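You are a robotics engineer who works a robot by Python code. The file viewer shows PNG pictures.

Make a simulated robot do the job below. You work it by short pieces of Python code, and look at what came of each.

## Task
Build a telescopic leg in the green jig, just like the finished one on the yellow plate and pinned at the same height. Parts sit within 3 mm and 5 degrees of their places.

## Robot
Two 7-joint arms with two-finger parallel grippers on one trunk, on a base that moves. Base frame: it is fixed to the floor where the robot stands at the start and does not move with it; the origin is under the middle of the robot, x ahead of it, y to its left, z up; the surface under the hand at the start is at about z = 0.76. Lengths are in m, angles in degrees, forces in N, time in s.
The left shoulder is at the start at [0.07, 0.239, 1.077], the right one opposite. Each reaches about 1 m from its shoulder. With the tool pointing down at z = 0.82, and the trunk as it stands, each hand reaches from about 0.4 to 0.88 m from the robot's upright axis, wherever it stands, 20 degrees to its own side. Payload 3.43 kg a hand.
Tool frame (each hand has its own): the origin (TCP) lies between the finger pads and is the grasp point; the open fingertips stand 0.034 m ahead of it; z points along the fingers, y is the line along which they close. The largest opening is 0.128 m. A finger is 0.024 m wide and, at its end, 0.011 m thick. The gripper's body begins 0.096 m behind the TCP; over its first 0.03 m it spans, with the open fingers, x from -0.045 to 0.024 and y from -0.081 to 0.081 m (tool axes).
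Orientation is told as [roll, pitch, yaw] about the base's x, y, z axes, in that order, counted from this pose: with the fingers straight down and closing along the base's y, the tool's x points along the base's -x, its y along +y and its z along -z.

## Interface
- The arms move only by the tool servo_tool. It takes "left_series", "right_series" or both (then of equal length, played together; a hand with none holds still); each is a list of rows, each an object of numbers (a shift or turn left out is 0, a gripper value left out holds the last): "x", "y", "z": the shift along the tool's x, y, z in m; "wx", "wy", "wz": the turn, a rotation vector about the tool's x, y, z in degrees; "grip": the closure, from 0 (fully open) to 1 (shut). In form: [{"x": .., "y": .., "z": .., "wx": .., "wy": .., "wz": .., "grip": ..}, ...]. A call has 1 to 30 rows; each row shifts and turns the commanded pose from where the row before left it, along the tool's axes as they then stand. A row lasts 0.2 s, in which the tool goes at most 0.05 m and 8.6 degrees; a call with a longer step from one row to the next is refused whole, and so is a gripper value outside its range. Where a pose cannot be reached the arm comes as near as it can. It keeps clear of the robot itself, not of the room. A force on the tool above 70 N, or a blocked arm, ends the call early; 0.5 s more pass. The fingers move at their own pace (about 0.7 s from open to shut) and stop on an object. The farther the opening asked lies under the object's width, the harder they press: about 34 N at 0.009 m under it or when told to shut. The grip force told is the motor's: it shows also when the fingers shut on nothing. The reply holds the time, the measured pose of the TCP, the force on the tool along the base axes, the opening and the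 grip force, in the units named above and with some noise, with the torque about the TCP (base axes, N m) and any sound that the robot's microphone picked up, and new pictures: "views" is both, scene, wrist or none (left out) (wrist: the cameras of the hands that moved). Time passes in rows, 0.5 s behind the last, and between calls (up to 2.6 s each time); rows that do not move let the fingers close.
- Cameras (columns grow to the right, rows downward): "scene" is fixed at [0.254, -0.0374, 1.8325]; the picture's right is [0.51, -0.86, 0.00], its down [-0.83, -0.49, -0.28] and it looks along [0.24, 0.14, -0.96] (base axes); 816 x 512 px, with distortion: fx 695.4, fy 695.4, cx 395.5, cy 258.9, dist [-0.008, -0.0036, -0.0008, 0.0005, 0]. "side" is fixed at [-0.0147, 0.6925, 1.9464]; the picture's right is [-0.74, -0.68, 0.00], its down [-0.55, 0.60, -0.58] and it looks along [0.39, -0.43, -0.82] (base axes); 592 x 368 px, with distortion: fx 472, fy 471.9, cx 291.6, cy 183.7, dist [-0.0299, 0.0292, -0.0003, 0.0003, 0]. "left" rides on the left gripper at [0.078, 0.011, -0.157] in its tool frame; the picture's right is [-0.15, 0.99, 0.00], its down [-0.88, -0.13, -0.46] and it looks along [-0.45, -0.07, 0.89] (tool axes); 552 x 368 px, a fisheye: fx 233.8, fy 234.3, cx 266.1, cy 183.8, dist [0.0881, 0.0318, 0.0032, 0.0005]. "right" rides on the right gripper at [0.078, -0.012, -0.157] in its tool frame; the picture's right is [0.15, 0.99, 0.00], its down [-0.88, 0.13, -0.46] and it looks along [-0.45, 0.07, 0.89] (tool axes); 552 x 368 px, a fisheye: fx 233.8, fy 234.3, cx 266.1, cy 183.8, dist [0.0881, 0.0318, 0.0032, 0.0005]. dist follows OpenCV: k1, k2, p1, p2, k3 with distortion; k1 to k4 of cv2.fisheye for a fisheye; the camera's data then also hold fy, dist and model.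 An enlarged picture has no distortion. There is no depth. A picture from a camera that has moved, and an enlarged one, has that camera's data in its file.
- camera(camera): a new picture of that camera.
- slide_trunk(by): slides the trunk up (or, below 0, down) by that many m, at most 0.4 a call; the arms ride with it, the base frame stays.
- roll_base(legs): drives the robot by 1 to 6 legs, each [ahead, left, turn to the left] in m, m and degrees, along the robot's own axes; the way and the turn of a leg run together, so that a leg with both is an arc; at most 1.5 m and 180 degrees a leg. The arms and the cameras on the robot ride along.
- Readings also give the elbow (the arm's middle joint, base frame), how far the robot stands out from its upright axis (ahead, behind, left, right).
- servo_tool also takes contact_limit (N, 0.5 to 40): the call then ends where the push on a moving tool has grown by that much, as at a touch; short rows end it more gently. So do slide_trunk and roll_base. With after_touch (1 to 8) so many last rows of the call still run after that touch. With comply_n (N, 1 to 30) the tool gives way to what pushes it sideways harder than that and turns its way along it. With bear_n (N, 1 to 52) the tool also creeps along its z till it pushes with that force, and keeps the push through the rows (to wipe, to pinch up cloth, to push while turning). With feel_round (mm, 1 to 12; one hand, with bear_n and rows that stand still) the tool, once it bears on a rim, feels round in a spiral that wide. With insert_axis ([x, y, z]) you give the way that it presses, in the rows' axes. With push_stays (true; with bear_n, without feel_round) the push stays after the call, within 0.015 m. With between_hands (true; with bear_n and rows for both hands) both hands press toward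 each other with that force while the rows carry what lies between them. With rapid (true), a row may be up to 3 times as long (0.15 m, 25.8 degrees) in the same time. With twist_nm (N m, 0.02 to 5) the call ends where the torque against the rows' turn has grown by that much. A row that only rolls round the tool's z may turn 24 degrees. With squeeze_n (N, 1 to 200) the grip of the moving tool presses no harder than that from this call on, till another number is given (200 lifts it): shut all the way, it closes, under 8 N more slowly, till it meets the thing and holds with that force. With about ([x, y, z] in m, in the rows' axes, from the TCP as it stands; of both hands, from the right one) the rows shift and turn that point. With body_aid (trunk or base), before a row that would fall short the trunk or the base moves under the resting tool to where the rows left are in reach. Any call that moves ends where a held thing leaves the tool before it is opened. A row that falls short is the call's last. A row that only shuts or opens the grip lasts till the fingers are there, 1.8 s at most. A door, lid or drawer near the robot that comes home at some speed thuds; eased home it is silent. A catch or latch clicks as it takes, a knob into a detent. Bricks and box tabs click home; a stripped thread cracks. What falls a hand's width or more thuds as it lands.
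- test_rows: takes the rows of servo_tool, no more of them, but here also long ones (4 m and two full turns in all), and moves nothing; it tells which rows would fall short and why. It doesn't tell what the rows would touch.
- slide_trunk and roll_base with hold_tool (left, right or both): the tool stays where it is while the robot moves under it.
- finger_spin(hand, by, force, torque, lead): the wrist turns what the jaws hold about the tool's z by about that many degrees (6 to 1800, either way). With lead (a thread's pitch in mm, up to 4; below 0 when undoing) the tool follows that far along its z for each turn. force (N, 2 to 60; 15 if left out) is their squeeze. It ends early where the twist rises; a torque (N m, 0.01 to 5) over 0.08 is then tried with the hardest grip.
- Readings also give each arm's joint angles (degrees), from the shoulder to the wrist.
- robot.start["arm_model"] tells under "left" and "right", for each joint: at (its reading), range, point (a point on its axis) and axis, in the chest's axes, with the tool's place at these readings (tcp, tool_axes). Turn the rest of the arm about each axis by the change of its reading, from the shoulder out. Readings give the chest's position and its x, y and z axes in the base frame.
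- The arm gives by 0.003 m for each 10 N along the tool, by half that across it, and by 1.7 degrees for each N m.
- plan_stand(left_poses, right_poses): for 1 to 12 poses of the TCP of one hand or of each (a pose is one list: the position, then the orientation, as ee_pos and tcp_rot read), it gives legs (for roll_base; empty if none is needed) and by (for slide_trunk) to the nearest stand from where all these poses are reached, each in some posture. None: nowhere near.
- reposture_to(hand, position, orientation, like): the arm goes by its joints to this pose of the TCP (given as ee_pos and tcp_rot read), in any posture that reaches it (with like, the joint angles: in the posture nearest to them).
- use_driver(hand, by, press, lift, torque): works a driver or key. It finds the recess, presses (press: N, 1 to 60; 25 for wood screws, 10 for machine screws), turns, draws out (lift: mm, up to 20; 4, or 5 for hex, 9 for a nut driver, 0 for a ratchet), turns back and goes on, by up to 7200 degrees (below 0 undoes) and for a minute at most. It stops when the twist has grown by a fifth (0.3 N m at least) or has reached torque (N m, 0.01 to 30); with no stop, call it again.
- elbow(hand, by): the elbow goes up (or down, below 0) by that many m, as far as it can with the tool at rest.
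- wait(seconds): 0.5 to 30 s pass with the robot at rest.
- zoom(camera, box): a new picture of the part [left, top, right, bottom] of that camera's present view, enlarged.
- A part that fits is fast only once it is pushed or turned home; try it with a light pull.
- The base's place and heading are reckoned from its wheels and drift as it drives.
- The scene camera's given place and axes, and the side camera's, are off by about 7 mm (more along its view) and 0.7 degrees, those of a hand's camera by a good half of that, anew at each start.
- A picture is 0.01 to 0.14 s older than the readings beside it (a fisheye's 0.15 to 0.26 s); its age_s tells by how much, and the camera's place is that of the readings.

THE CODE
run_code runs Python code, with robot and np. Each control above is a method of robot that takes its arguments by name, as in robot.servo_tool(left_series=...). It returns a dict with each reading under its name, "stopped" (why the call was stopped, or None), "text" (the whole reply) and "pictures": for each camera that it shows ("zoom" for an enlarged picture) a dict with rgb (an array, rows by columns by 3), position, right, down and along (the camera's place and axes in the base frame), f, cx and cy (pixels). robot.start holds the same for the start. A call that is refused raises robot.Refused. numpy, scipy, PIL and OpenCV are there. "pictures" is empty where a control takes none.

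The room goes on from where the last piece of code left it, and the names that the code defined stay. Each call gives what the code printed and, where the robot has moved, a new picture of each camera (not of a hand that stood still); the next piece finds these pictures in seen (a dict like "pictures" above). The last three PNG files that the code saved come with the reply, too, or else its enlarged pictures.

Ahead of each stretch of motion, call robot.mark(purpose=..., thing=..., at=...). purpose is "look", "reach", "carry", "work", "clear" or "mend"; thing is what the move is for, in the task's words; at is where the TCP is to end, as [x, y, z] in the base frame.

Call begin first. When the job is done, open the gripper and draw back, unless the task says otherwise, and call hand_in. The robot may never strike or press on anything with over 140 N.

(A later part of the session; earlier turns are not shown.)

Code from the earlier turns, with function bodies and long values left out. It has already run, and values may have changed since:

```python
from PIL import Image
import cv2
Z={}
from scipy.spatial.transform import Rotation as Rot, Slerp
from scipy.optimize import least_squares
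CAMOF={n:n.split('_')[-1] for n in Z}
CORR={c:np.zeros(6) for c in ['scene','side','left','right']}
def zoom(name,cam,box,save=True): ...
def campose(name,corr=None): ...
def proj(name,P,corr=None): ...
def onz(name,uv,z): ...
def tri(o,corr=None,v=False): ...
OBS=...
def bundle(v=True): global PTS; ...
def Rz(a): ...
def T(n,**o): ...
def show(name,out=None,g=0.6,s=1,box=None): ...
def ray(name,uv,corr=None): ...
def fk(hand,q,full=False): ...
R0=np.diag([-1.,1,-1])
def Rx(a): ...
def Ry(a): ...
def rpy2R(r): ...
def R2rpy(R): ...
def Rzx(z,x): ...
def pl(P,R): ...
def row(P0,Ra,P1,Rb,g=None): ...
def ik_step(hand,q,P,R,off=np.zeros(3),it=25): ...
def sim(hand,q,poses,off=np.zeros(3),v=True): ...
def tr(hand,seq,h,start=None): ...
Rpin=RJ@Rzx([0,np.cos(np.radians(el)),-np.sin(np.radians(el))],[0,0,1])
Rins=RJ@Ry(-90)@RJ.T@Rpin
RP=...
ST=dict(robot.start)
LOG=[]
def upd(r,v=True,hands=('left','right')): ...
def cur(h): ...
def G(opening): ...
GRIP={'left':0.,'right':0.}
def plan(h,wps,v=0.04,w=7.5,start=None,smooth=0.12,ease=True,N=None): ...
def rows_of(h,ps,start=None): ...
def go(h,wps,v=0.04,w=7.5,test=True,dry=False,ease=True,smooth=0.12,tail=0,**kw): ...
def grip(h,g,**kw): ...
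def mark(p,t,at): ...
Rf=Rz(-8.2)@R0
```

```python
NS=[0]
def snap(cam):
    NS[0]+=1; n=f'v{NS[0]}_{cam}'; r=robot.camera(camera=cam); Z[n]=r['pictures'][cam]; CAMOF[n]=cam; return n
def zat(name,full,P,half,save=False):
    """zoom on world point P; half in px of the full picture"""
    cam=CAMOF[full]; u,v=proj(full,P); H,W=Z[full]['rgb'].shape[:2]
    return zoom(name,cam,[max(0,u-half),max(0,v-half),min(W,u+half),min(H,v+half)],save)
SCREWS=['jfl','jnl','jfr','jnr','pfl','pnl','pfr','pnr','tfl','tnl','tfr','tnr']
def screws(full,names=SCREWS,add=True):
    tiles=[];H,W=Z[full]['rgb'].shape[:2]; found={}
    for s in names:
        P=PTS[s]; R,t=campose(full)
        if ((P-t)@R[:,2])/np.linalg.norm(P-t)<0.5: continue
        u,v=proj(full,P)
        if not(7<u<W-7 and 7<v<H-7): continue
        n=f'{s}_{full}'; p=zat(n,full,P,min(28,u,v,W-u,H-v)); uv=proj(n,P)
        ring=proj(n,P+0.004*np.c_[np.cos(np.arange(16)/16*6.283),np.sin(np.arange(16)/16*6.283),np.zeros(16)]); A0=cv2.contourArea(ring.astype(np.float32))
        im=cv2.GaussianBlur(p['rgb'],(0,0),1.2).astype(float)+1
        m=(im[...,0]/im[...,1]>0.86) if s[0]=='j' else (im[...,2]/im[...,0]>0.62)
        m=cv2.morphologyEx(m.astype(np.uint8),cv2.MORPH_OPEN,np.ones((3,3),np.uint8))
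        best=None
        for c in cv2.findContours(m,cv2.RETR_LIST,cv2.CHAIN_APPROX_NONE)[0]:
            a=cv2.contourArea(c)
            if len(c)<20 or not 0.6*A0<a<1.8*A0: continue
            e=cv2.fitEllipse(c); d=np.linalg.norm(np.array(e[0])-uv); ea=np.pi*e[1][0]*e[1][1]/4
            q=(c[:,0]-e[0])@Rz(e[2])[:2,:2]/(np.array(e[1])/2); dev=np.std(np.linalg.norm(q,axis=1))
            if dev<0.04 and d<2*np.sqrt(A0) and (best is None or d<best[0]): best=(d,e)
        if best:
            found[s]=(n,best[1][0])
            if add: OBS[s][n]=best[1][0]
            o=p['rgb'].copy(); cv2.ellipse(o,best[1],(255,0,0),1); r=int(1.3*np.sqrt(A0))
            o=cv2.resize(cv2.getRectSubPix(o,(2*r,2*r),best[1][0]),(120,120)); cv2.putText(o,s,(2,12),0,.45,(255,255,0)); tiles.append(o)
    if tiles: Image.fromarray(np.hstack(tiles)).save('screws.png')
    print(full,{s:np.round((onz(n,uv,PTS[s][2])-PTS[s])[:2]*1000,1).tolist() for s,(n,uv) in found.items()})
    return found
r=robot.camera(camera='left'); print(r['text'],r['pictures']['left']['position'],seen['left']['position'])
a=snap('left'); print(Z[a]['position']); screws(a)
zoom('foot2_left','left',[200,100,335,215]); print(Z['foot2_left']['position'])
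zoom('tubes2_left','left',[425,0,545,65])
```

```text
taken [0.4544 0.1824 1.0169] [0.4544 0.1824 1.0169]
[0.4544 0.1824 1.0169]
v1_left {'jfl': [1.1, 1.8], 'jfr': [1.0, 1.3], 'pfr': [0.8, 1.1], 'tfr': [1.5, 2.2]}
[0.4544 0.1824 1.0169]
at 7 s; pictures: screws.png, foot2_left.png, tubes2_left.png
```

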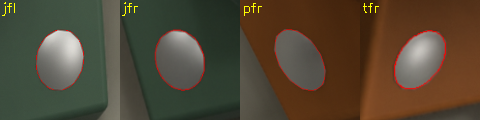

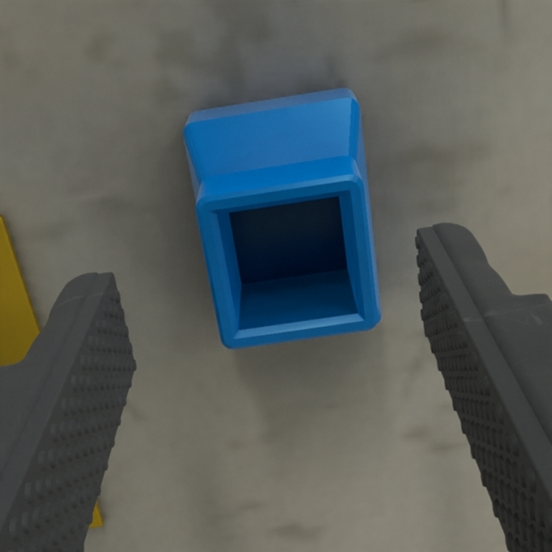

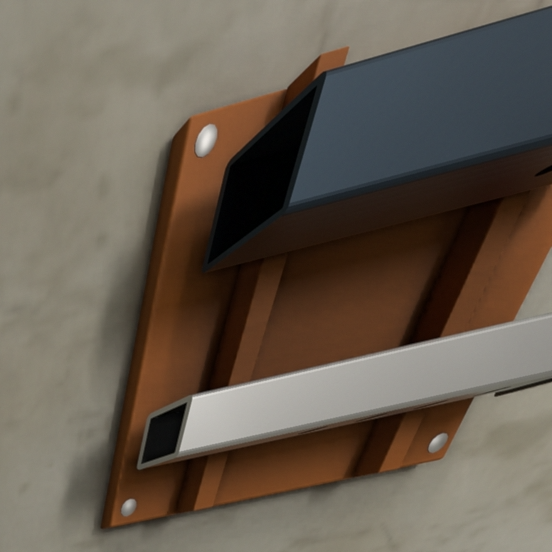

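```python
P,R=cur('left'); o=ST['left_opening']
tips=np.array([[sx*.012,sy*o/2,.034] for sy in(-1,1) for sx in(1,-1)])
zero={c:np.zeros(6) for c in CORR}
print(proj('foot2_left',P+tips@R.T)); print(proj('foot2_left',P+tips@R.T,zero))
print('cam in tool',R.T@(Z['foot2_left']['position']-P))
OBS.update({'ffl':dict(foot_scene=(380,113),foot_left=(332,388),foot2_left=(358,313.5)),'ffr':dict(foot_scene=(491,196),foot_left=(195,388),foot2_left=(238.5,330)),
'fnr':dict(foot_scene=(402,303),foot_left=(175,247),foot2_left=(218,213)),'fnl':dict(foot_scene=(290,220),foot_left=(317,246),foot2_left=(349,194))})
OBS['tnr']['tubes2_left']=(206,140.5); OBS['tfl']['tubes2_left']=(437.5,443)
bundle()
print(proj('foot2_left',P+tips@R.T))
print(fk('left',ST['left_joint angles'])[0],P)
```

```text
[[114.12   267.9465]
 [137.8519 367.252 ]
 [417.3376 224.7999]
 [425.1983 328.5541]]
[[118.7329 272.6131]
 [141.6212 368.8442]
 [412.4421 230.7155]
 [420.4977 331.1812]]
cam in tool [ 0.0757  0.0109 -0.1562]
scene [3.4085 3.267  2.6014] [ 0.5633 -0.286   0.4581] sd [2.6 2.4 2.9]
side [3.3122 0.227  2.9929] [-0.0341 -0.3744  0.2417] sd [3.3 3.7 3.1]
left [-2.9341  1.6205  6.0809] [-0.3332  0.3976  0.0395] sd [1.9 1.7 3.2]
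right [ 2.0356  2.0839 -3.4206] [-0.0503 -0.1054 -0.1685] sd [1.9 1.9 2.9]
jfl [0.4142 0.2312 0.7655] [2.1 1.9 3.2] {'jig_scene': [0.2, 0.2], 'jig_left': [0.1, 0.2], 'jig_right': [0.3, -0.2], 'jfl_v1_left': [0.9, 0.3]}
jnl [0.3465 0.2385 0.7653] [2.  1.9 3.2] {'jig_scene': [-0.0, 0.2], 'jig_left': [0.0, 0.2], 'jig_right': [0.2, 0.3]}
jfr [0.4033 0.1298 0.7656] [2.  1.9 3.1] {'jig_scene': [0.3, -0.1], 'jig_left': [-0.2, -0.4], 'jig_right': [0.1, -0.4], 'jfr_v1_left': [0.9, 0.2]}
jnr [0.3356 0.1372 0.7651] [2.  1.8 3.1] {'jig_scene': [-0.1, 0.2], 'jig_left': [0.4, 0.0], 'jig_right': [0.0, 0.1], 'pin_side': [0.0, -0.2]}
pfl [0.3356 0.0616 0.765 ] [1.9 1.8 3.1] {'pin_scene': [0.0, -0.3], 'pin_left': [-0.1, -0.2], 'jig_right': [-0.3, -0.8], 'pin_side': [-0.1, 0.0]}
pnl [0.3077 0.0647 0.7651] [1.9 1.8 3.1] {'pin_scene': [0.1, -0.0], 'pin_left': [-0.1, -0.2], 'pin_side': [-0.2, 0.1]}
pfr [0.3305 0.0139 0.7652] [1.9 1.8 3. ] {'pin_scene': [0.1, -0.0], 'pin_left': [-0.0, -0.4], 'jig_right': [0.3, -0.3], 'pfr_v1_left': [0.3, 0.7]}
pnr [0.3025 0.0169 0.7652] [1.9 1.8 3.1] {'pin_scene': [-0.0, -0.2], 'jig_right': [-0.1, 0.0], 'pin_side': [0.3, 0.1]}
tfl [0.4947 0.5306 0.7651] [2.5 2.1 3.3] {'tubes_scene': [-0.0, -0.4], 'tubes_left': [-0.3, 0.2], 'tubes_right': [0.1, -0.2], 'tubes2_left': [-0.2, -0.5]}
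tnl [0.3712 0.5442 0.764 ] [2.5 2.1 3.4] {'tubes_scene': [-0.3, -0.1], 'tubes_side': [-0.0, -0.3], 'tubes_right': [-0.3, -0.5]}
tfr [0.4781 0.3774 0.7651] [2.3 2.  3.2] {'tubes_scene': [-0.0, -0.1], 'tubes_left': [-0.1, 0.6], 'tubes_right': [0.2, -0.5], 'tfr_v1_left': [-0.1, -0.2]}
tnr [0.3545 0.3909 0.7641] [2.2 1.9 3.2] {'tubes_scene': [0.4, 0.5], 'tubes_left': [0.5, 1.0], 'tubes_right': [-0.1, 1.1], 'tubes_side': [0.1, 0.3], 'tubes2_left': [-0.1, -0.9]}
sfl [0.619  0.0721 0.7605] [2.3 2.1 3.6] {'sample_scene': [-0.1, 0.4], 'sample_side': [-0.8, -0.5]}
snl [0.51   0.0836 0.7602] [2.1 2.  3.2] {'sample_scene': [-0.1, 0.0], 'sample_side': [-0.3, 0.6], 'sample_left': [-1.0, -0.2], 'sample_right': [-0.2, 0.8]}
sfr [ 0.604  -0.0565  0.7635] [2.3 2.1 3.7] {'sample_scene': [-0.1, 0.2], 'sample_right': [-0.2, 0.5]}
snr [ 0.4966 -0.0448  0.7586] [2.1 2.  3.2] {'sample_side': [-0.1, -0.1], 'sample_left': [0.1, 0.8], 'sample_right': [0.2, -0.9]}
sh1 [0.5548 0.0143 0.9585] [2.  1.9 2.9] {'sample_scene': [0.2, -0.1], 'sampletop_side': [0.2, 0.4], 'sample_left': [-0.0, 0.2], 'sample_right': [0.3, 0.1]}
sh2 [0.5549 0.0142 0.9334] [2.  1.9 3. ] {'sample_scene': [-0.2, 0.2], 'sampletop_side': [0.2, 0.0], 'sample_left': [0.1, 0.7], 'sample_right': [-0.1, 0.2]}
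pintop [0.3189 0.0394 0.8288] [1.9 1.8 3. ] {'pin_scene': [-0.3, 0.3], 'pin_left': [0.4, -0.3], 'jig_right': [-0.2, 0.7], 'pin_side': [0.1, -0.4]}
ffl [0.5502 0.1749 0.8022] [2.1 2.  3.2] {'foot_scene': [0.2, -0.1], 'foot_left': [-0.4, -0.2], 'foot2_left': [0.5, -0.4]}
ffr [0.5458 0.1448 0.8025] [2.1 2.  3.1] {'foot_scene': [-0.0, 0.0], 'foot_left': [-0.1, 0.2], 'foot2_left': [0.1, -0.1]}
fnr [0.5156 0.149  0.8024] [2.1 1.9 3.1] {'foot_scene': [-0.1, 0.1], 'foot_left': [0.6, -0.5], 'foot2_left': [-0.6, 0.9]}
fnl [0.5199 0.1794 0.8018] [2.1 2.  3.2] {'foot_scene': [-0.1, -0.5], 'foot_left': [1.2, -0.9], 'foot2_left': [-3.6, -0.1]}
[[121.0106 256.1477]
 [144.319  356.0024]
 [424.5365 212.7099]
 [431.7915 316.9203]]
[0.5268 0.1603 0.8632] [0.5282 0.1603 0.861 ]
at 7 s; pictures: none, as the robot has not moved
```

```python
for i in range(2):
    r=upd(robot.wait(seconds=0.5),False); P,R=cur('left'); p=robot.camera(camera='left')['pictures']['left']
    print(r['time_s'],P,r['left_tcp_rot'],r['left_joint angles'],r['chest position'],p['position'],R.T@(p['position']-P),R.T@p['along'],r['right_ee_pos'])
print(robot.start['pictures']['left']['along']@rpy2R(robot.start['left_tcp_rot']))
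```

```text
7.8 [0.5282 0.1603 0.8611] [-0.1, -0.2, -8.3] [61.3, 36.3, -87.0, 106.9, -116.6, 83.2, -116.7] [0.0057, -0.0004, 1.3254] [0.4544 0.1824 1.017 ] [ 0.0757  0.0109 -0.1562] [-0.4505 -0.0678  0.8902] [0.4724, -0.2247, 1.1093]
8.3 [0.5282 0.1603 0.8611] [-0.1, -0.2, -8.3] [61.3, 36.3, -87.0, 106.9, -116.6, 83.2, -116.7] [0.0057, -0.0004, 1.3254] [0.4544 0.1824 1.017 ] [ 0.0757  0.0109 -0.1562] [-0.4505 -0.0678  0.8902] [0.4724, -0.2247, 1.1094]
[-0.4504 -0.0694  0.8901]
at 8 s; pictures: scene, side
```

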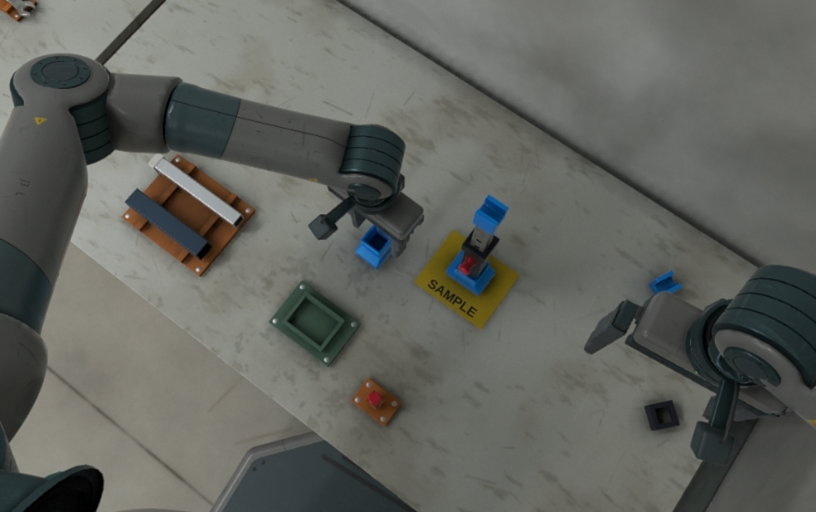

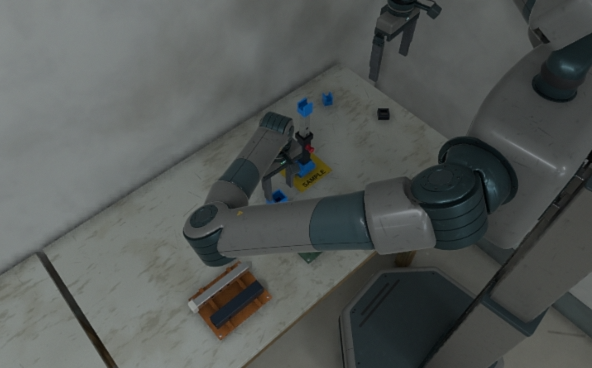

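```python
def Rnom(p):
    R=np.array([p['right'],p['down'],p['along']],float).T; u,s,vt=np.linalg.svd(R); return u@vt
CT={'left':np.array([.078,.011,-.157]),'right':np.array([.078,-.012,-.157])}
RCT={h:rpy2R(robot.start[h+'_tcp_rot']).T@Rnom(robot.start['pictures'][h]) for h in CT}
def toolpose(name):
    h=CAMOF[name]; R=Rnom(Z[name])@RCT[h].T; return np.array(Z[name]['position'])-R@CT[h],R
def stopkey(name): return (CAMOF[name],)+tuple(np.round(Z[name]['position'],2))
STOPS={}; _cache={}
def campose(name,corr=None):
    p=Z[name]; corr=corr or CORR; c=corr[CAMOF[name]]
    if '_R' not in p: p['_R']=Rnom(p); p['_k']=stopkey(name)
    c=c+(corr.get('stops',STOPS)).get(p['_k'],0); R=p['_R']
    return R@cv2.Rodrigues(c[3:])[0], np.array(p['position'])+R@c[:3]
TOOLOBS=[('foot2_left',tips[i],uv,3.) for i,uv in enumerate([(113,273),(136,366),(418,229),(420,322)])]
OBS['fnl']['foot2_left']=(346,194)
def bundle(v=True,ss=(.0005,.0008)):
    from scipy.sparse import lil_matrix
    global PTS
    names=list(OBS); cams=['scene','side','left','right']
    sk=sorted({stopkey(im) for n in names for im in OBS[n] if CAMOF[im] in CT}); nc=24+6*len(sk)
    x0=np.concatenate([CORR[c] for c in cams]+[STOPS.get(k,np.zeros(6)) for k in sk]+[PTS[n] if n in PTS else tri(OBS[n]) for n in names])
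    def res(x):
        corr={c:x[6*i:6*i+6] for i,c in enumerate(cams)}; r=[]
        corr['stops']={k:x[24+6*i:30+6*i] for i,k in enumerate(sk)}
        for c in cams:
            r+=list(corr[c]/(np.array([.005,.005,.008,.008,.008,.008]) if c in('scene','side') else np.array([.0025,.0025,.004,.0045,.0045,.0045])))
        for k in sk: r+=list(corr['stops'][k]/np.repeat(ss,3))
        c2=dict(corr); c2['stops']={}
        for im,pt,uv,s in TOOLOBS:
            P,R=toolpose(im); r+=list((proj(im,P+R@pt,c2)-uv)/s)
        for i,n in enumerate(names):
            P=x[nc+3*i:nc+3+3*i]
            for im,uv in OBS[n].items(): r+=list((proj(im,P,corr)-uv)/(0.7 if n in SCREWS else 1.2))
        return np.array(r)
    s=least_squares(res,x0,x_scale=0.001,loss='soft_l1',f_scale=2,max_nfev=12)
    for i,c in enumerate(cams): CORR[c]=s.x[6*i:6*i+6]
    for i,k in enumerate(sk): STOPS[k]=s.x[24+6*i:30+6*i]
    PTS={n:s.x[nc+3*i:nc+3+3*i] for i,n in enumerate(names)}
    sd=np.sqrt(np.diag(np.linalg.inv(s.jac.T@s.jac))); print('cost',round(s.cost,1),len(s.fun)-len(s.x))
    for i,c in enumerate(cams): print(c,np.round(CORR[c][:3]*1000,1),np.round(np.degrees(CORR[c][3:]),2),'sd',np.round(sd[6*i:6*i+3]*1000,1))
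    for k in sk: print('  ',k[0],np.array(k[1:]),np.round(STOPS[k][:3]*1000,1),np.round(np.degrees(STOPS[k][3:]),2))
    print('jig centre',np.mean([PTS[k] for k in SCREWS[:4]],0),'rack',np.mean([PTS[k] for k in SCREWS[8:]],0),'pin',PTS['pintop'])
    if v:
        for i,n in enumerate(names): print(n,PTS[n],np.round(sd[nc+3*i:nc+3+3*i]*1000,1),[np.round(proj(im,PTS[n])-uv,1).tolist() for im,uv in OBS[n].items()])
bundle()
F=np.array([PTS[k] for k in('ffl','ffr','fnr','fnl')]); d=(F[0]+F[1]-F[2]-F[3])+Rz(-90)@(F[0]+F[3]-F[1]-F[2])
print(F.mean(0),np.degrees(np.arctan2(d[1],d[0]))); P,R=toolpose('foot2_left'); print(P,R2rpy(R))
```

```text
cost 21.7 99
scene [1.6 1.9 1.2] [ 0.51 -0.3   0.46] sd [2.6 2.6 2.7]
side [0.  0.5 0.3] [-0.11 -0.28  0.2 ] sd [3.5 3.9 3.5]
left [-0.3  1.2  6.1] [-0.19  0.35  0.01] sd [0.6 0.6 1.8]
right [ 3.2  1.9 -3.5] [ 0.02 -0.07 -0.14] sd [1.7 1.5 2.1]
   left [0.45 0.18 1.02] [-0.3 -0.3  0. ] [ 0.02  0.02 -0.02]
   left [0.46 0.28 1.21] [0.2 0.3 0.1] [-0.02 -0.01  0.02]
   right [ 0.4  -0.24  1.27] [ 0.1  0.1 -0. ] [ 0. -0. -0.]
jig centre [0.374  0.1865 0.7647] rack [0.4238 0.4635 0.764 ] pin [0.318  0.0414 0.8284]
jfl [0.4134 0.2336 0.7647] [0.9 0.7 2.2] [[0.1, 0.3], [-0.1, 0.0], [0.3, -0.2], [0.1, 0.1]]
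jnl [0.3456 0.2409 0.7646] [1.  0.8 2.2] [[-0.2, 0.2], [-0.1, 0.1], [0.1, 0.4]]
jfr [0.4025 0.132  0.7649] [0.9 0.8 2.1] [[0.3, -0.1], [-0.4, -0.3], [0.1, -0.3], [0.2, 0.1]]
jnr [0.3346 0.1394 0.7646] [0.9 0.9 2.1] [[-0.1, 0.2], [0.1, 0.0], [0.1, 0.2], [0.0, -0.2]]
pfl [0.3346 0.0637 0.7644] [1.  1.  2.1] [[-0.1, -0.2], [-0.1, 0.0], [-0.3, -0.7], [-0.1, 0.0]]
pnl [0.3067 0.0667 0.7645] [1.  1.  2.1] [[-0.0, 0.0], [-0.1, 0.0], [-0.2, 0.1]]
pfr [0.3295 0.0159 0.7646] [1.  1.1 2.1] [[0.2, -0.0], [-0.0, 0.0], [0.2, -0.2], [0.0, -0.0]]
pnr [0.3015 0.0188 0.7646] [1.  1.1 2.2] [[-0.0, -0.2], [-0.1, 0.1], [0.3, 0.1]]
tfl [0.494  0.5334 0.7644] [1.3 1.2 2.4] [[0.2, -0.3], [0.0, -0.1], [-0.0, -0.2], [-0.1, -0.3]]
tnl [0.3703 0.5471 0.7635] [1.3 1.3 2.4] [[-0.3, -0.2], [-0.0, -0.3], [-0.2, -0.5]]
tfr [0.4774 0.38   0.7645] [1.1 0.9 2.3] [[-0.1, -0.0], [-0.0, 0.4], [0.2, -0.4], [-0.0, -0.0]]
tnr [0.3536 0.3936 0.7636] [1.1 1.  2.3] [[0.3, 0.4], [0.5, 0.6], [-0.0, 1.1], [0.0, 0.3], [-0.3, -0.6]]
sfl [0.6187 0.0742 0.7595] [1.5 1.  3.2] [[-0.1, 0.5], [-1.0, -0.6]]
snl [0.5094 0.0858 0.7592] [1.1 0.9 2.4] [[-0.3, 0.2], [-0.5, 0.6], [-1.0, -0.2], [-0.2, 0.8]]
sfr [ 0.6036 -0.0547  0.7624] [1.6 1.2 3.6] [[-0.3, 0.3], [-0.2, 0.7]]
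snr [ 0.4959 -0.043   0.7577] [1.2 1.2 2.4] [[-0.2, -0.2], [0.1, 0.9], [0.2, -0.8]]
sh1 [0.5546 0.0163 0.9578] [1.  0.9 1.9] [[0.3, -0.0], [0.1, 0.5], [-0.0, -0.0], [0.2, 0.3]]
sh2 [0.5546 0.0162 0.9326] [1.  0.9 1.9] [[-0.3, 0.3], [0.2, 0.1], [0.1, 0.5], [-0.1, 0.3]]
pintop [0.318  0.0414 0.8284] [1. 1. 2.] [[-0.2, 0.2], [0.2, -0.2], [-0.1, 0.8], [0.2, -0.4]]
ffl [0.5498 0.1773 0.8012] [1.  0.7 2.2] [[0.2, -0.2], [-0.2, -0.0], [0.2, -0.3]]
ffr [0.5454 0.1471 0.8016] [1.  0.7 2.1] [[-0.2, 0.0], [0.0, 0.3], [-0.2, -0.2]]
fnr [0.5151 0.1513 0.8016] [0.9 0.7 2.1] [[-0.3, -0.0], [0.7, -0.4], [-0.9, 0.8]]
fnl [0.5194 0.1816 0.8013] [0.9 0.7 2.2] [[-0.0, -0.8], [0.5, -0.7], [-1.2, 0.2]]
[0.5324 0.1643 0.8014] -8.102177781646061
[0.5306 0.1602 0.8602] [ 0.0389 -0.2214 -8.3831]
at 8 s; pictures: none, as the robot has not moved
```

```python
def cur(h):
    return toolpose(snap(h))
def go(h,wps,v=0.04,w=7.5,test=True,dry=False,ease=True,smooth=0.12,tail=0,then=None,**kw):
    st=cur(h); ps=plan(h,wps,v,w,start=st,ease=ease,smooth=smooth); rows=rows_of(h,ps,st)+[{'x':0.}]*tail
    if then is not None: rows.append({'grip':float(then)})
    assert len(rows)<=30,len(rows)
    if test or dry:
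        t=robot.test_rows(**{h+'_series':rows})['text']
        if dry: print(len(rows),t); return ps
        assert t.startswith('every row'),t
    r=robot.servo_tool(**{h+'_series':rows},**kw); GRIP[h]=ps[-1][2] if then is None else then; upd(r,hands=(h,))
    P,R=cur(h); print('rows',len(rows),'at',P,'off mm',np.round((P-ps[-1][0])*1000,1),'deg',np.round(Rot.from_matrix(R@ps[-1][1].T).as_rotvec(degrees=True),2))
    return r
mark('reach','blue foot',[.5324,.1643,.8185])
go('left',[([.5324,.1643,.84],Rz(-8.1)@R0),([.5324,.1643,.8185],Rz(-8.1)@R0)],v=.015,then=1)
zoom('foot3_left','left',[195,125,330,260])
```

```text
time_s: 10.5
left_ee_pos: [0.5309, 0.1657, 0.821]
left_tcp_rot: [0.0, 0.1, -8.0]
left_contact_force: [-0.5, 0.1, -0.5]
left_torque: [0.01, 0.03, -0.01]
left_opening: 0.0392
left_grip_force: 34.2
left_joint angles: [58.6, 35.6, -88.2, 102.4, -118.8, 79.6, -118.9]
left_elbow: [0.3837, 0.4601, 1.1343]
left joints allow a turn about the tool's z of: [60.0, -330.0]
robot x, y, heading: [0.0001, 0.0034, 0.1]
chest position: [0.0057, -0.0004, 1.3254]
rows 6 at [0.5323 0.167  0.8199] off mm [-0.1  2.7  1.4] deg [0.11 0.1  0.02]
at 11 s; pictures: scene, left, side, foot3_left.png
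```

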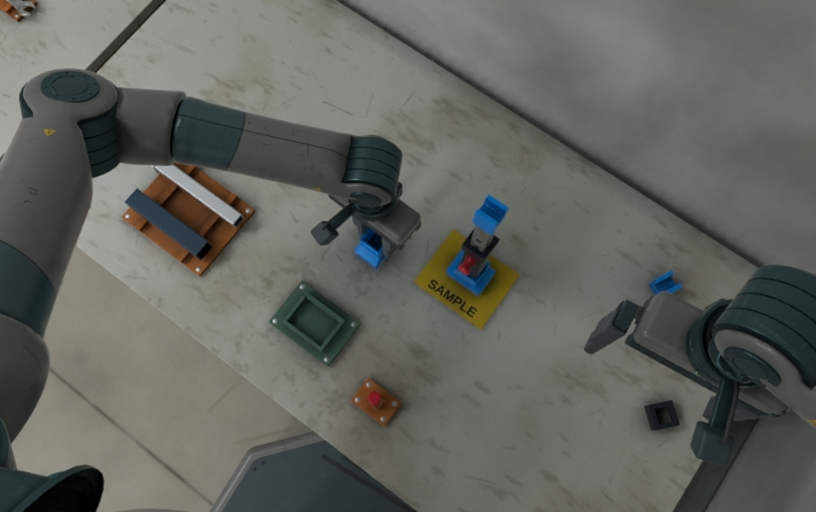

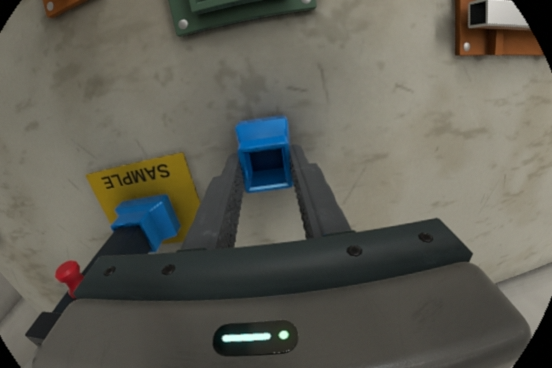

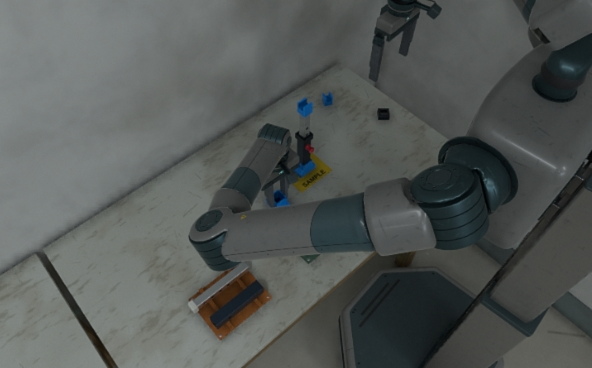

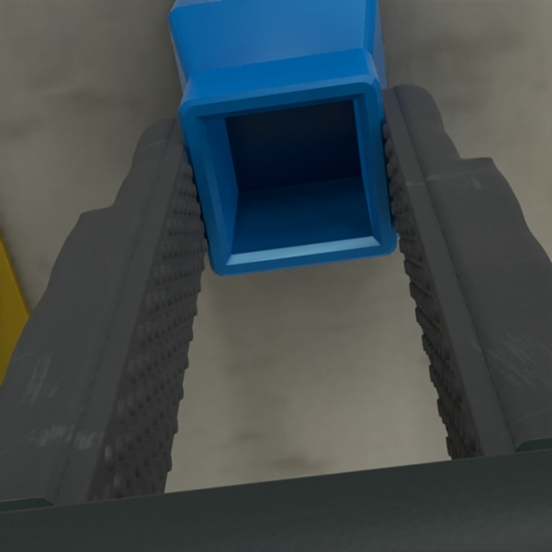

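```python
a=snap('left'); screws(a); bundle(False)
def truetool(name):
    """tool pose that goes with the adjusted camera pose of this picture"""
    h=CAMOF[name]; Rc,tc=campose(name); c=dict(CORR); c['stops']={}; Rn,tn=campose(name,c); P,R=toolpose(name)
    D=Rc@Rn.T; return tc+D@(P-tn),D@R
def pnp(obs,model,P0,Ra,wrot=1e-3):
    def res(x):
        R=Ra@Rot.from_rotvec(x[3:]).as_matrix()
        return np.r_[np.concatenate([proj(n,x[:3]+R@model[k])-uv for n,k,uv in obs]),x[3:]*wrot]
    s=least_squares(res,np.r_[P0,0,0,0],x_scale=.001); return s.x[:3],Ra@Rot.from_rotvec(s.x[3:]).as_matrix(),np.round(s.fun,1)
sq=lambda a,z=0:{'fl':np.array([a,a,z]),'fr':np.array([a,-a,z]),'nr':np.array([-a,-a,z]),'nl':np.array([-a,a,z])}
Pf,Rf_,e=pnp([('foot3_left','fl',(373,236)),('foot3_left','fr',(231,255)),('foot3_left','nr',(206,120)),('foot3_left','nl',(360,97))],sq(.0153),F.mean(0),Rz(-8.1),np.array([300,300,0]))
P,R=truetool(a); print(Pf,Rot.from_matrix(Rf_).as_euler('xyz',degrees=True),e,P,R2rpy(R),R.T@(Pf-P))
```

```text
v4_left {'jfr': [-0.1, 1.8], 'tfr': [-0.3, 1.0]}
cost 26.5 103
scene [1.6 1.9 1.1] [ 0.52 -0.32  0.46] sd [2.6 2.5 2.6]
side [-0.   0.6  0.2] [-0.12 -0.28  0.2 ] sd [3.5 3.9 3.2]
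left [-0.5  1.4  6. ] [-0.17  0.38  0.02] sd [0.6 0.6 1.8]
right [ 3.3  1.9 -3.4] [ 0.02 -0.06 -0.14] sd [1.6 1.5 2. ]
   left [0.45 0.18 1.02] [-0.  -0.6  0.1] [ 0.02  0.02 -0.01]
   left [0.46 0.19 0.98] [-0.9  0.5 -0.1] [-0.01 -0.01 -0.02]
   left [0.46 0.28 1.21] [0.4 0.2 0.1] [-0.02 -0.01  0.03]
   right [ 0.4  -0.24  1.27] [ 0.1  0.1 -0. ] [ 0. -0. -0.]
jig centre [0.3739 0.1868 0.7646] rack [0.4237 0.4639 0.7641] pin [0.318  0.0416 0.8282]
[0.5324 0.1661 0.8012] [-0.0586 -0.0129 -8.3724] [ 1.3  0.2  0.3 -0.8 -0.7 -0.9 -0.8  1.4 -0.3 -0.1 -0. ] [0.5325 0.166  0.8203] [ 0.0716  0.1033 -8.0627] [ 0.0001 -0.      0.0191]
at 11 s; pictures: screws.png
```

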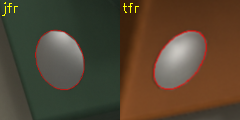

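```python
CMD={'left':(P.copy(),R.copy()),'right':(np.array([.4717,-.2238,1.1095]),R0.copy())}
def go(h,wps,v=0.04,w=7.5,test=True,dry=False,ease=True,smooth=0.12,tail=0,then=None,first=None,**kw):
    st=CMD[h]; g0=GRIP[h]
    if first is not None: GRIP[h]=first
    ps=plan(h,wps,v,w,start=st,ease=ease,smooth=smooth); rows=rows_of(h,ps,st)+[{'x':0.}]*tail; GRIP[h]=g0
    if first is not None: rows.insert(0,{'grip':float(first)})
    if then is not None: rows.append({'grip':float(then)})
    assert len(rows)<=30,len(rows)
    if test or dry:
        t=robot.test_rows(**{h+'_series':rows})['text']
        if dry: print(len(rows),t); return ps
        assert t.startswith('every row'),t
    Pa,Ra=cur(h)
    r=robot.servo_tool(**{h+'_series':rows},**kw); GRIP[h]=ps[-1][2] if then is None else then; upd(r,hands=(h,))
    P,R=cur(h); print('rows',len(rows),'stopped',r['stopped'],'at',P,'off mm',np.round((P-ps[-1][0])*1000,1),'deg',np.round(Rot.from_matrix(R@ps[-1][1].T).as_rotvec(degrees=True),2))
    CMD[h]=(ps[-1][0].copy(),ps[-1][1].copy())
    if r['stopped'] or any(k in kw for k in('bear_n','comply_n')): CMD[h]=(st[0]+P-Pa,R@Ra.T@st[1])
    return r
JC=np.mean([PTS[k] for k in SCREWS[:4]],0); d=Rz(-90)@(PTS['jfl']+PTS['jnl']-PTS['jfr']-PTS['jnr'])+PTS['jfl']-PTS['jnl']+PTS['jfr']-PTS['jnr']
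YAW=float(np.degrees(np.arctan2(d[1],d[0]))); RJ=Rz(YAW); print(YAW)
mark('carry','blue foot',[JC[0],JC[1],.825])
go('left',[([.5325,.166,.853],Rz(-8)@R0),([JC[0]+.01,JC[1],.86],Rz(YAW+86)@R0),([JC[0],JC[1],.845],Rz(YAW+90.1)@R0)],v=.03)
a=snap('left'); screws(a)
zoom('foot4_left','left',[195,85,330,220]); zoom('foot4_scene','scene',[262,275,372,370])
```

```text
-6.148150947056406
time_s: 14.2
left_ee_pos: [0.3721, 0.1864, 0.8457]
left_tcp_rot: [0.0, 0.2, 83.9]
left_contact_force: [-0.4, 0.1, -0.5]
left_torque: [-0.05, -0.04, 0.02]
left_opening: 0.0392
left_grip_force: 34.3
left_joint angles: [39.2, 44.0, -75.3, 130.6, -131.5, 94.9, -16.1]
left_elbow: [0.2857, 0.5139, 1.0758]
left joints allow a turn about the tool's z of: [190.0, -210.0]
robot x, y, heading: [0.0001, 0.0034, 0.1]
chest position: [0.0045, -0.0004, 1.3242]
rows 16 stopped None at [0.3712 0.1875 0.8447] off mm [-2.8  0.7 -0.3] deg [-0.12  0.26  0.  ]
v7_left {'jfr': [-3.4, 2.5], 'jnr': [-3.0, 1.7], 'pfl': [-2.3, 2.3], 'pnl': [-2.2, 1.9]}
at 14 s; pictures: scene, left, side, screws.png, foot4_left.png, foot4_scene.png
```

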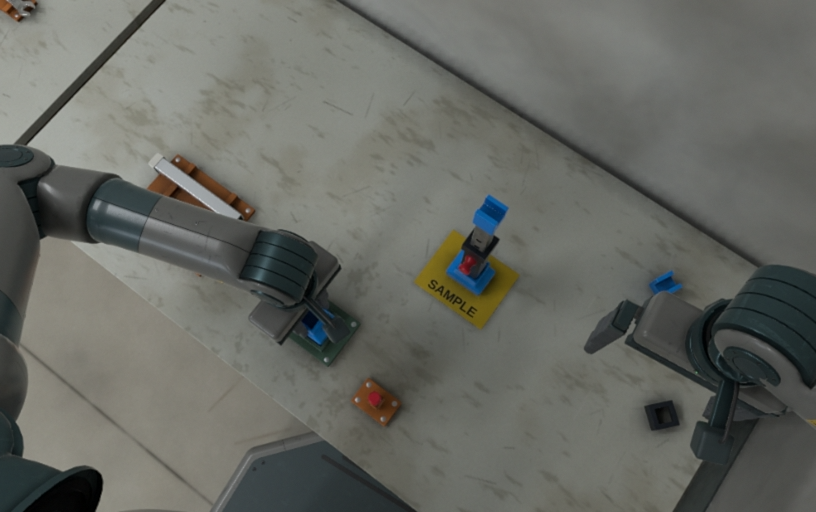

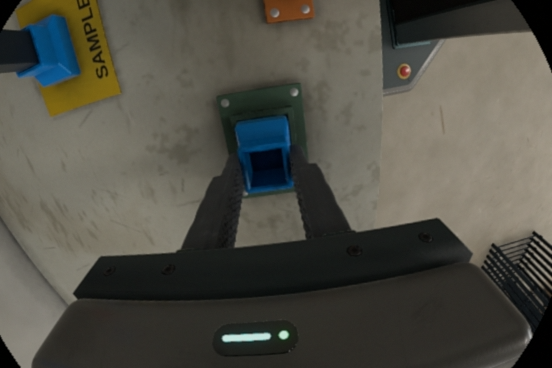

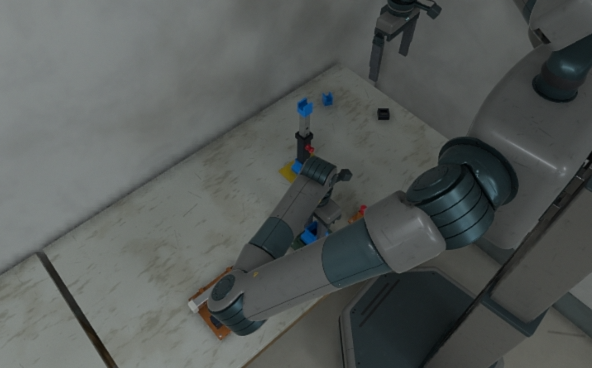

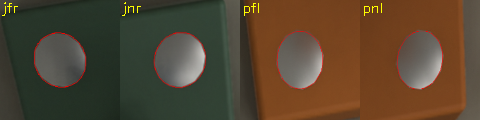

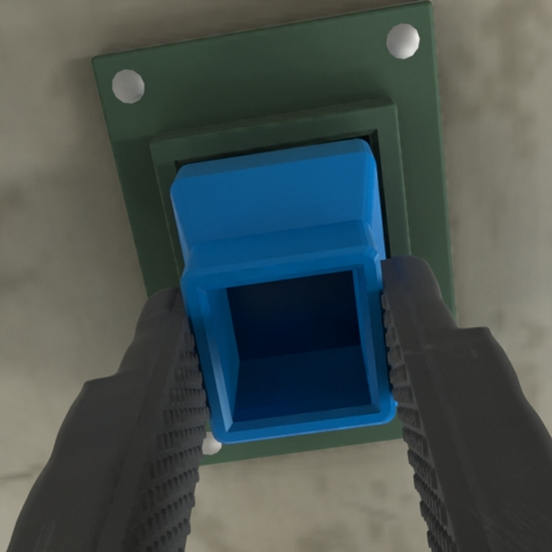

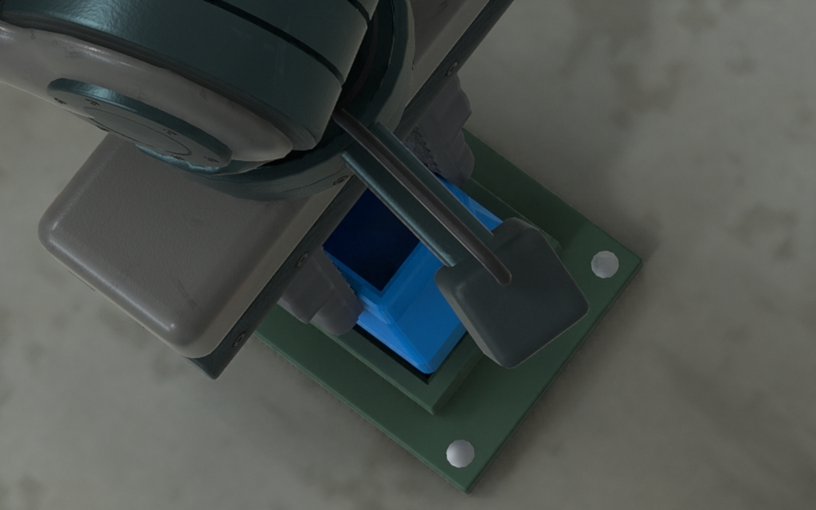

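```python
OBS['jfl']['foot4_left']=(210,444)
bundle(False,ss=(.0013,.003))
Pf,Rf_,e=pnp([('foot4_left','fl',(371,402)),('foot4_left','fr',(233,425.5)),('foot4_left','nr',(208,292)),('foot4_left','nl',(358,267)),('foot4_scene','nl',(381,292))],sq(.0153),np.r_[JC[:2],.826],Rz(84),np.array([300,300,0]))
P,R=truetool(a); JC=np.mean([PTS[k] for k in SCREWS[:4]],0)
print(Pf,Rot.from_matrix(Rf_).as_euler('xyz',degrees=True),e,P,R2rpy(R),R.T@(Pf-P),Pf-JC)
def overlay(name,segs,out=None,g=0.7,s=2,col=(255,255,0)):
    im=cv2.resize((255*(Z[name]['rgb']/255.)**g).astype(np.uint8),None,fx=s,fy=s,interpolation=cv2.INTER_CUBIC)
    for A,B in segs:
        a_,b_=[tuple(int(c) for c in np.round(((proj(name,X)+.5)*s-.5)*16)) for X in(A,B)]
        cv2.line(im,a_,b_,col,1,cv2.LINE_AA,4)
    Image.fromarray(im).save((out or name+'_ov')+'.png')
def rect(P,R,a,b,z):
    c=[P+R@np.array([sx*a,sy*b,z]) for sx,sy in((1,1),(1,-1),(-1,-1),(-1,1))]; return [(c[i],c[(i+1)%4]) for i in range(4)]
def box(P,R,a,b,z0,z1):
    r0,r1=rect(P,R,a,b,z0),rect(P,R,a,b,z1); return r0+r1+[(x[0],y[0]) for x,y in zip(r0,r1)]
j=[tri(dict(jig_scene=u,jig_left=v)) for u,v in(((351,112),(411,351)),((531,249),(186,361)),((428,383),(146,149)),((245,247),(389,138)))]; print(np.mean(j,0)-JC)
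sg=rect(Pf,Rf_,.0153,.0153,0)+rect(Pf,Rf_,.032,.023,-.043)+rect(Pf,Rf_,.032,.023,-.033)+rect(JC,RJ,.024,.0335,.0115)
overlay('foot4_left',sg); overlay('foot4_scene',sg)
```

```text
cost 88.5 113
scene [1.5 2.  1.2] [ 0.51 -0.32  0.46] sd [2.7 2.7 3.3]
side [0.  0.6 0.2] [-0.12 -0.28  0.2 ] sd [3.6 3.9 4.5]
left [-1.   1.1  5.8] [-0.16  0.37  0.03] sd [0.7 0.7 1.8]
right [ 3.3  1.8 -3.4] [ 0.02 -0.06 -0.14] sd [2.  1.8 2.4]
   left [0.35 0.11 1.  ] [-2.2 -0.8 -0.6] [ 0.01 -0.04  0.  ]
   left [0.45 0.18 1.02] [ 0.5 -0.5  0.2] [ 0.02  0.03 -0.01]
   left [0.46 0.19 0.98] [-0.5  0.7 -0.1] [-0.01 -0.   -0.01]
   left [0.46 0.28 1.21] [0.8 0.4 0.3] [-0.02  0.01  0.03]
   right [ 0.4  -0.24  1.27] [ 0.2  0.  -0.1] [ 0. -0. -0.]
jig centre [0.3737 0.1868 0.7646] rack [0.4236 0.4639 0.7641] pin [0.3178 0.0417 0.8282]
[0.3735 0.1854 0.8258] [-0.1432 -0.0271 84.3629] [ 2.9  1.4  0.7 -2.5 -1.6 -1.4 -0.8  1.2 -0.2 -2.1 -0.7 -0.1  0. ] [0.3732 0.1859 0.8448] [ 0.2123  0.1695 83.9375] [ 0.0004 -0.0005  0.019 ] [-0.0002 -0.0014  0.0612]
[-0.0002  0.0003  0.011 ]
at 14 s; pictures: foot4_left_ov.png, foot4_scene_ov.png
```

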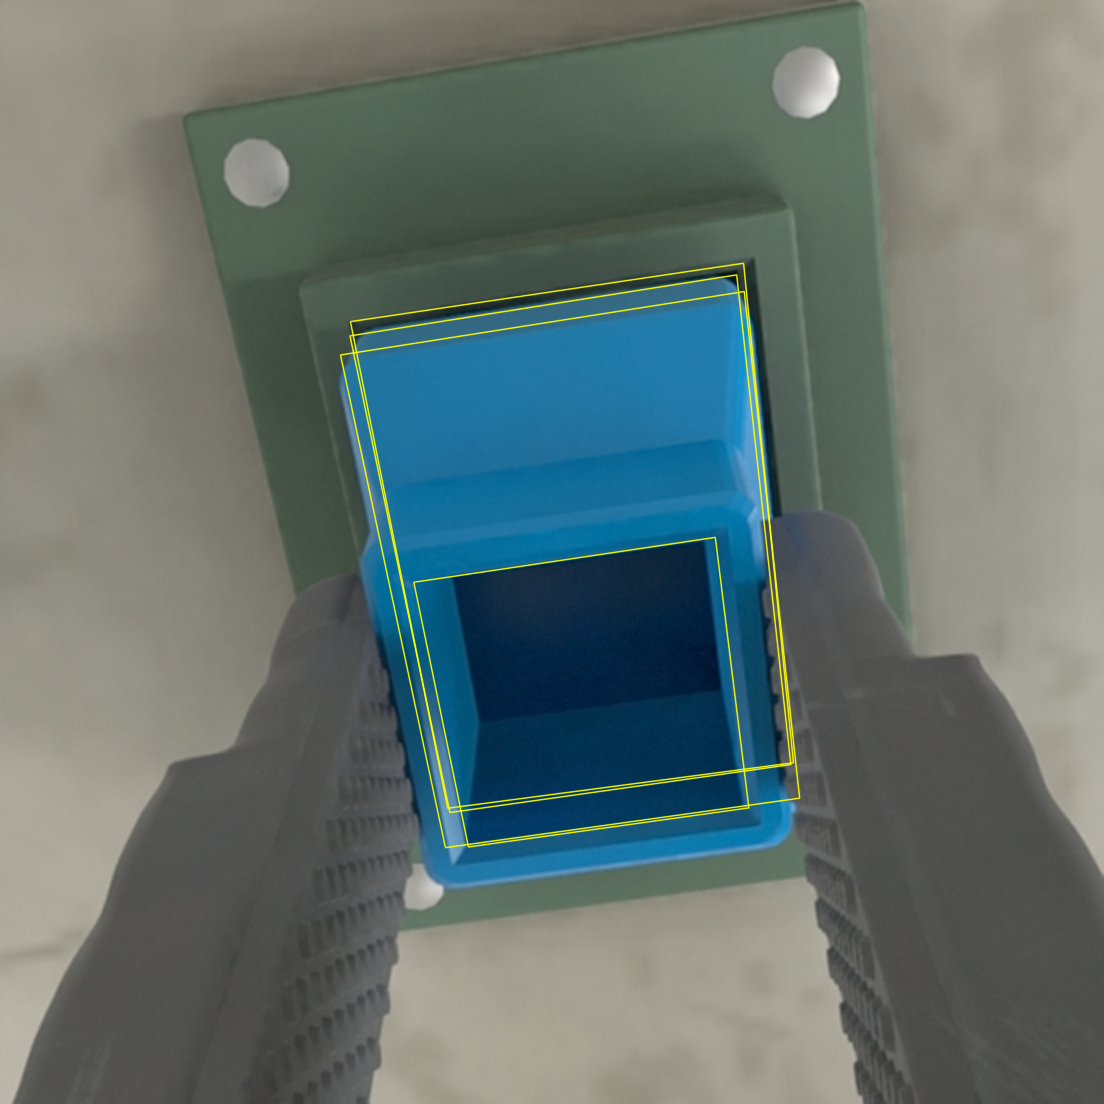

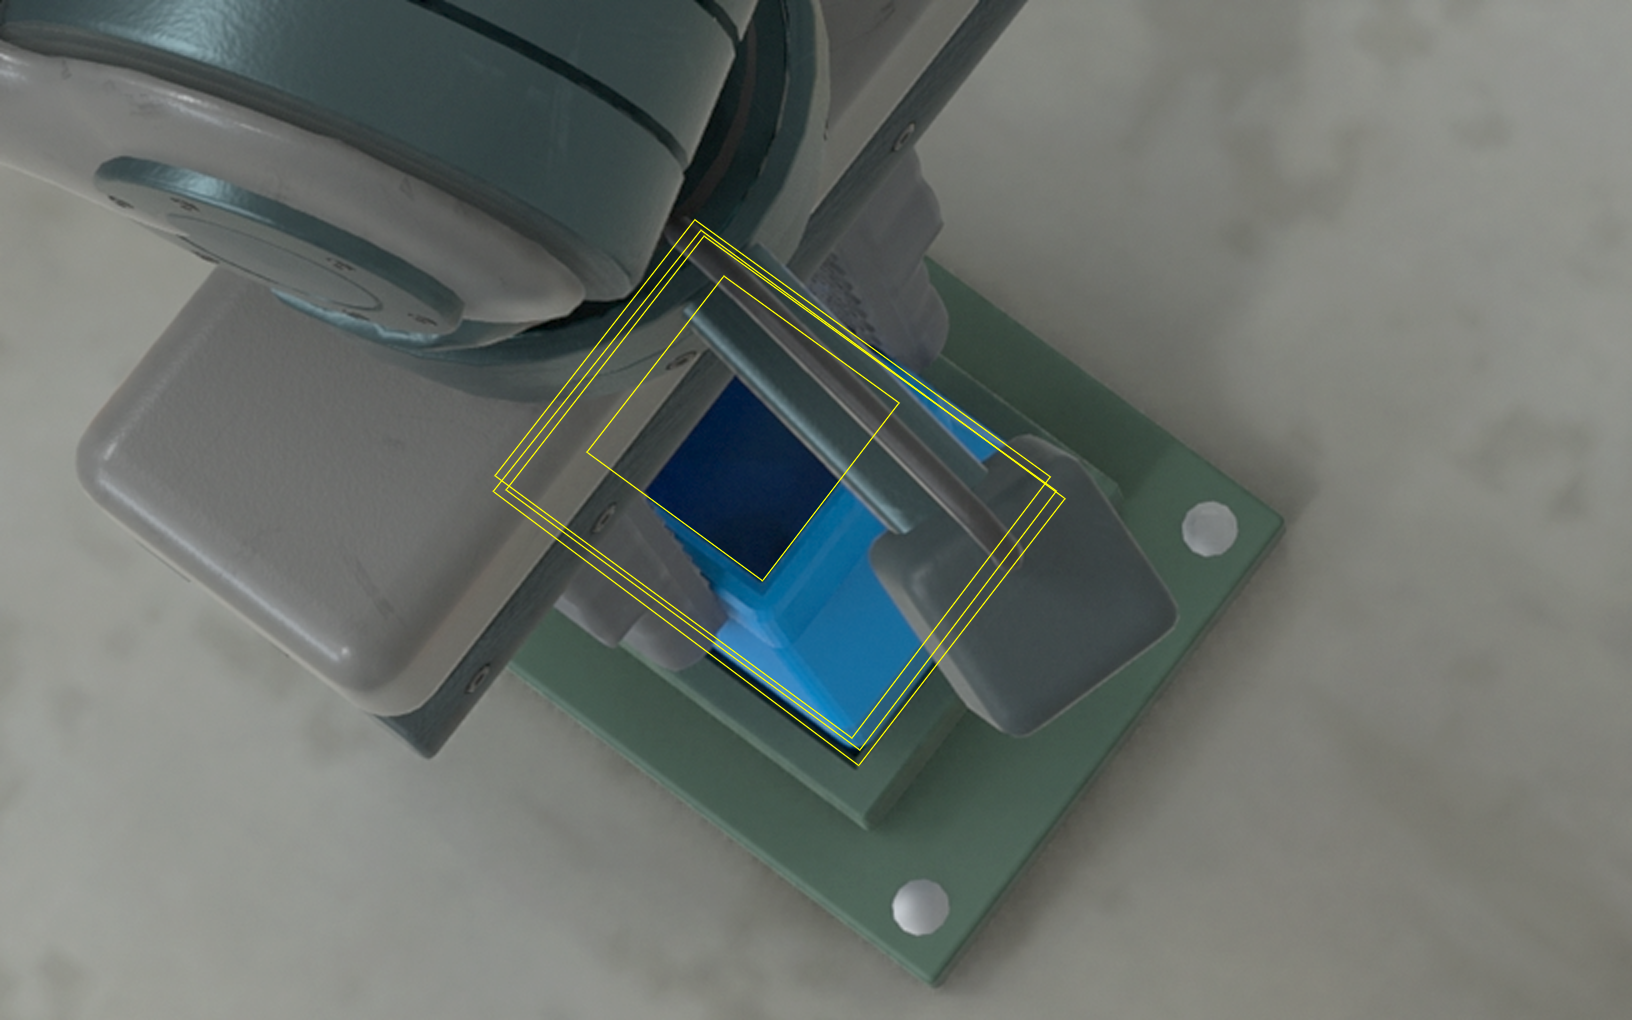

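```python
del OBS['jfl']['foot4_left']
P,R=CMD['left']; P1=P+[-.0001,.0014,0]; R1=Rz(-.2)@R
mark('carry','blue foot',[P1[0],P1[1],.823])
go('left',[(P1+[0,0,-.004],R1),(P1+[0,0,-.028],R1)],v=.003,contact_limit=5)
```

```text
time_s: 16.5
left_ee_pos: [0.3705, 0.1879, 0.8291]
left_tcp_rot: [-0.1, 0.2, 83.8]
left_contact_force: [1.4, -0.5, -1.8]
left_torque: [0.01, -0.09, -0.02]
left_opening: 0.0392
left_grip_force: 34.6
left_joint angles: [37.9, 44.1, -76.1, 128.9, -133.4, 93.0, -17.3]
left_elbow: [0.2813, 0.5145, 1.07]
left joints allow a turn about the tool's z of: [190.0, -210.0]
robot x, y, heading: [0.0001, 0.0034, 0.1]
chest position: [0.0048, -0.0005, 1.3242]
stopped in row 9 (left hand): the force on the tool changed by as much as was asked; the commanded pose now lies on the row's line, as far along as the tool got
rows 12 stopped stopped in row 9 (left hand): the force on the tool changed by as much as was asked; the commanded pose now lies on the row's line, as far along as the tool got at [0.3714 0.1893 0.8279] off mm [-2.5  1.1 10.9] deg [-0.22  0.05  0.09]
at 16 s; pictures: scene, left, side
```

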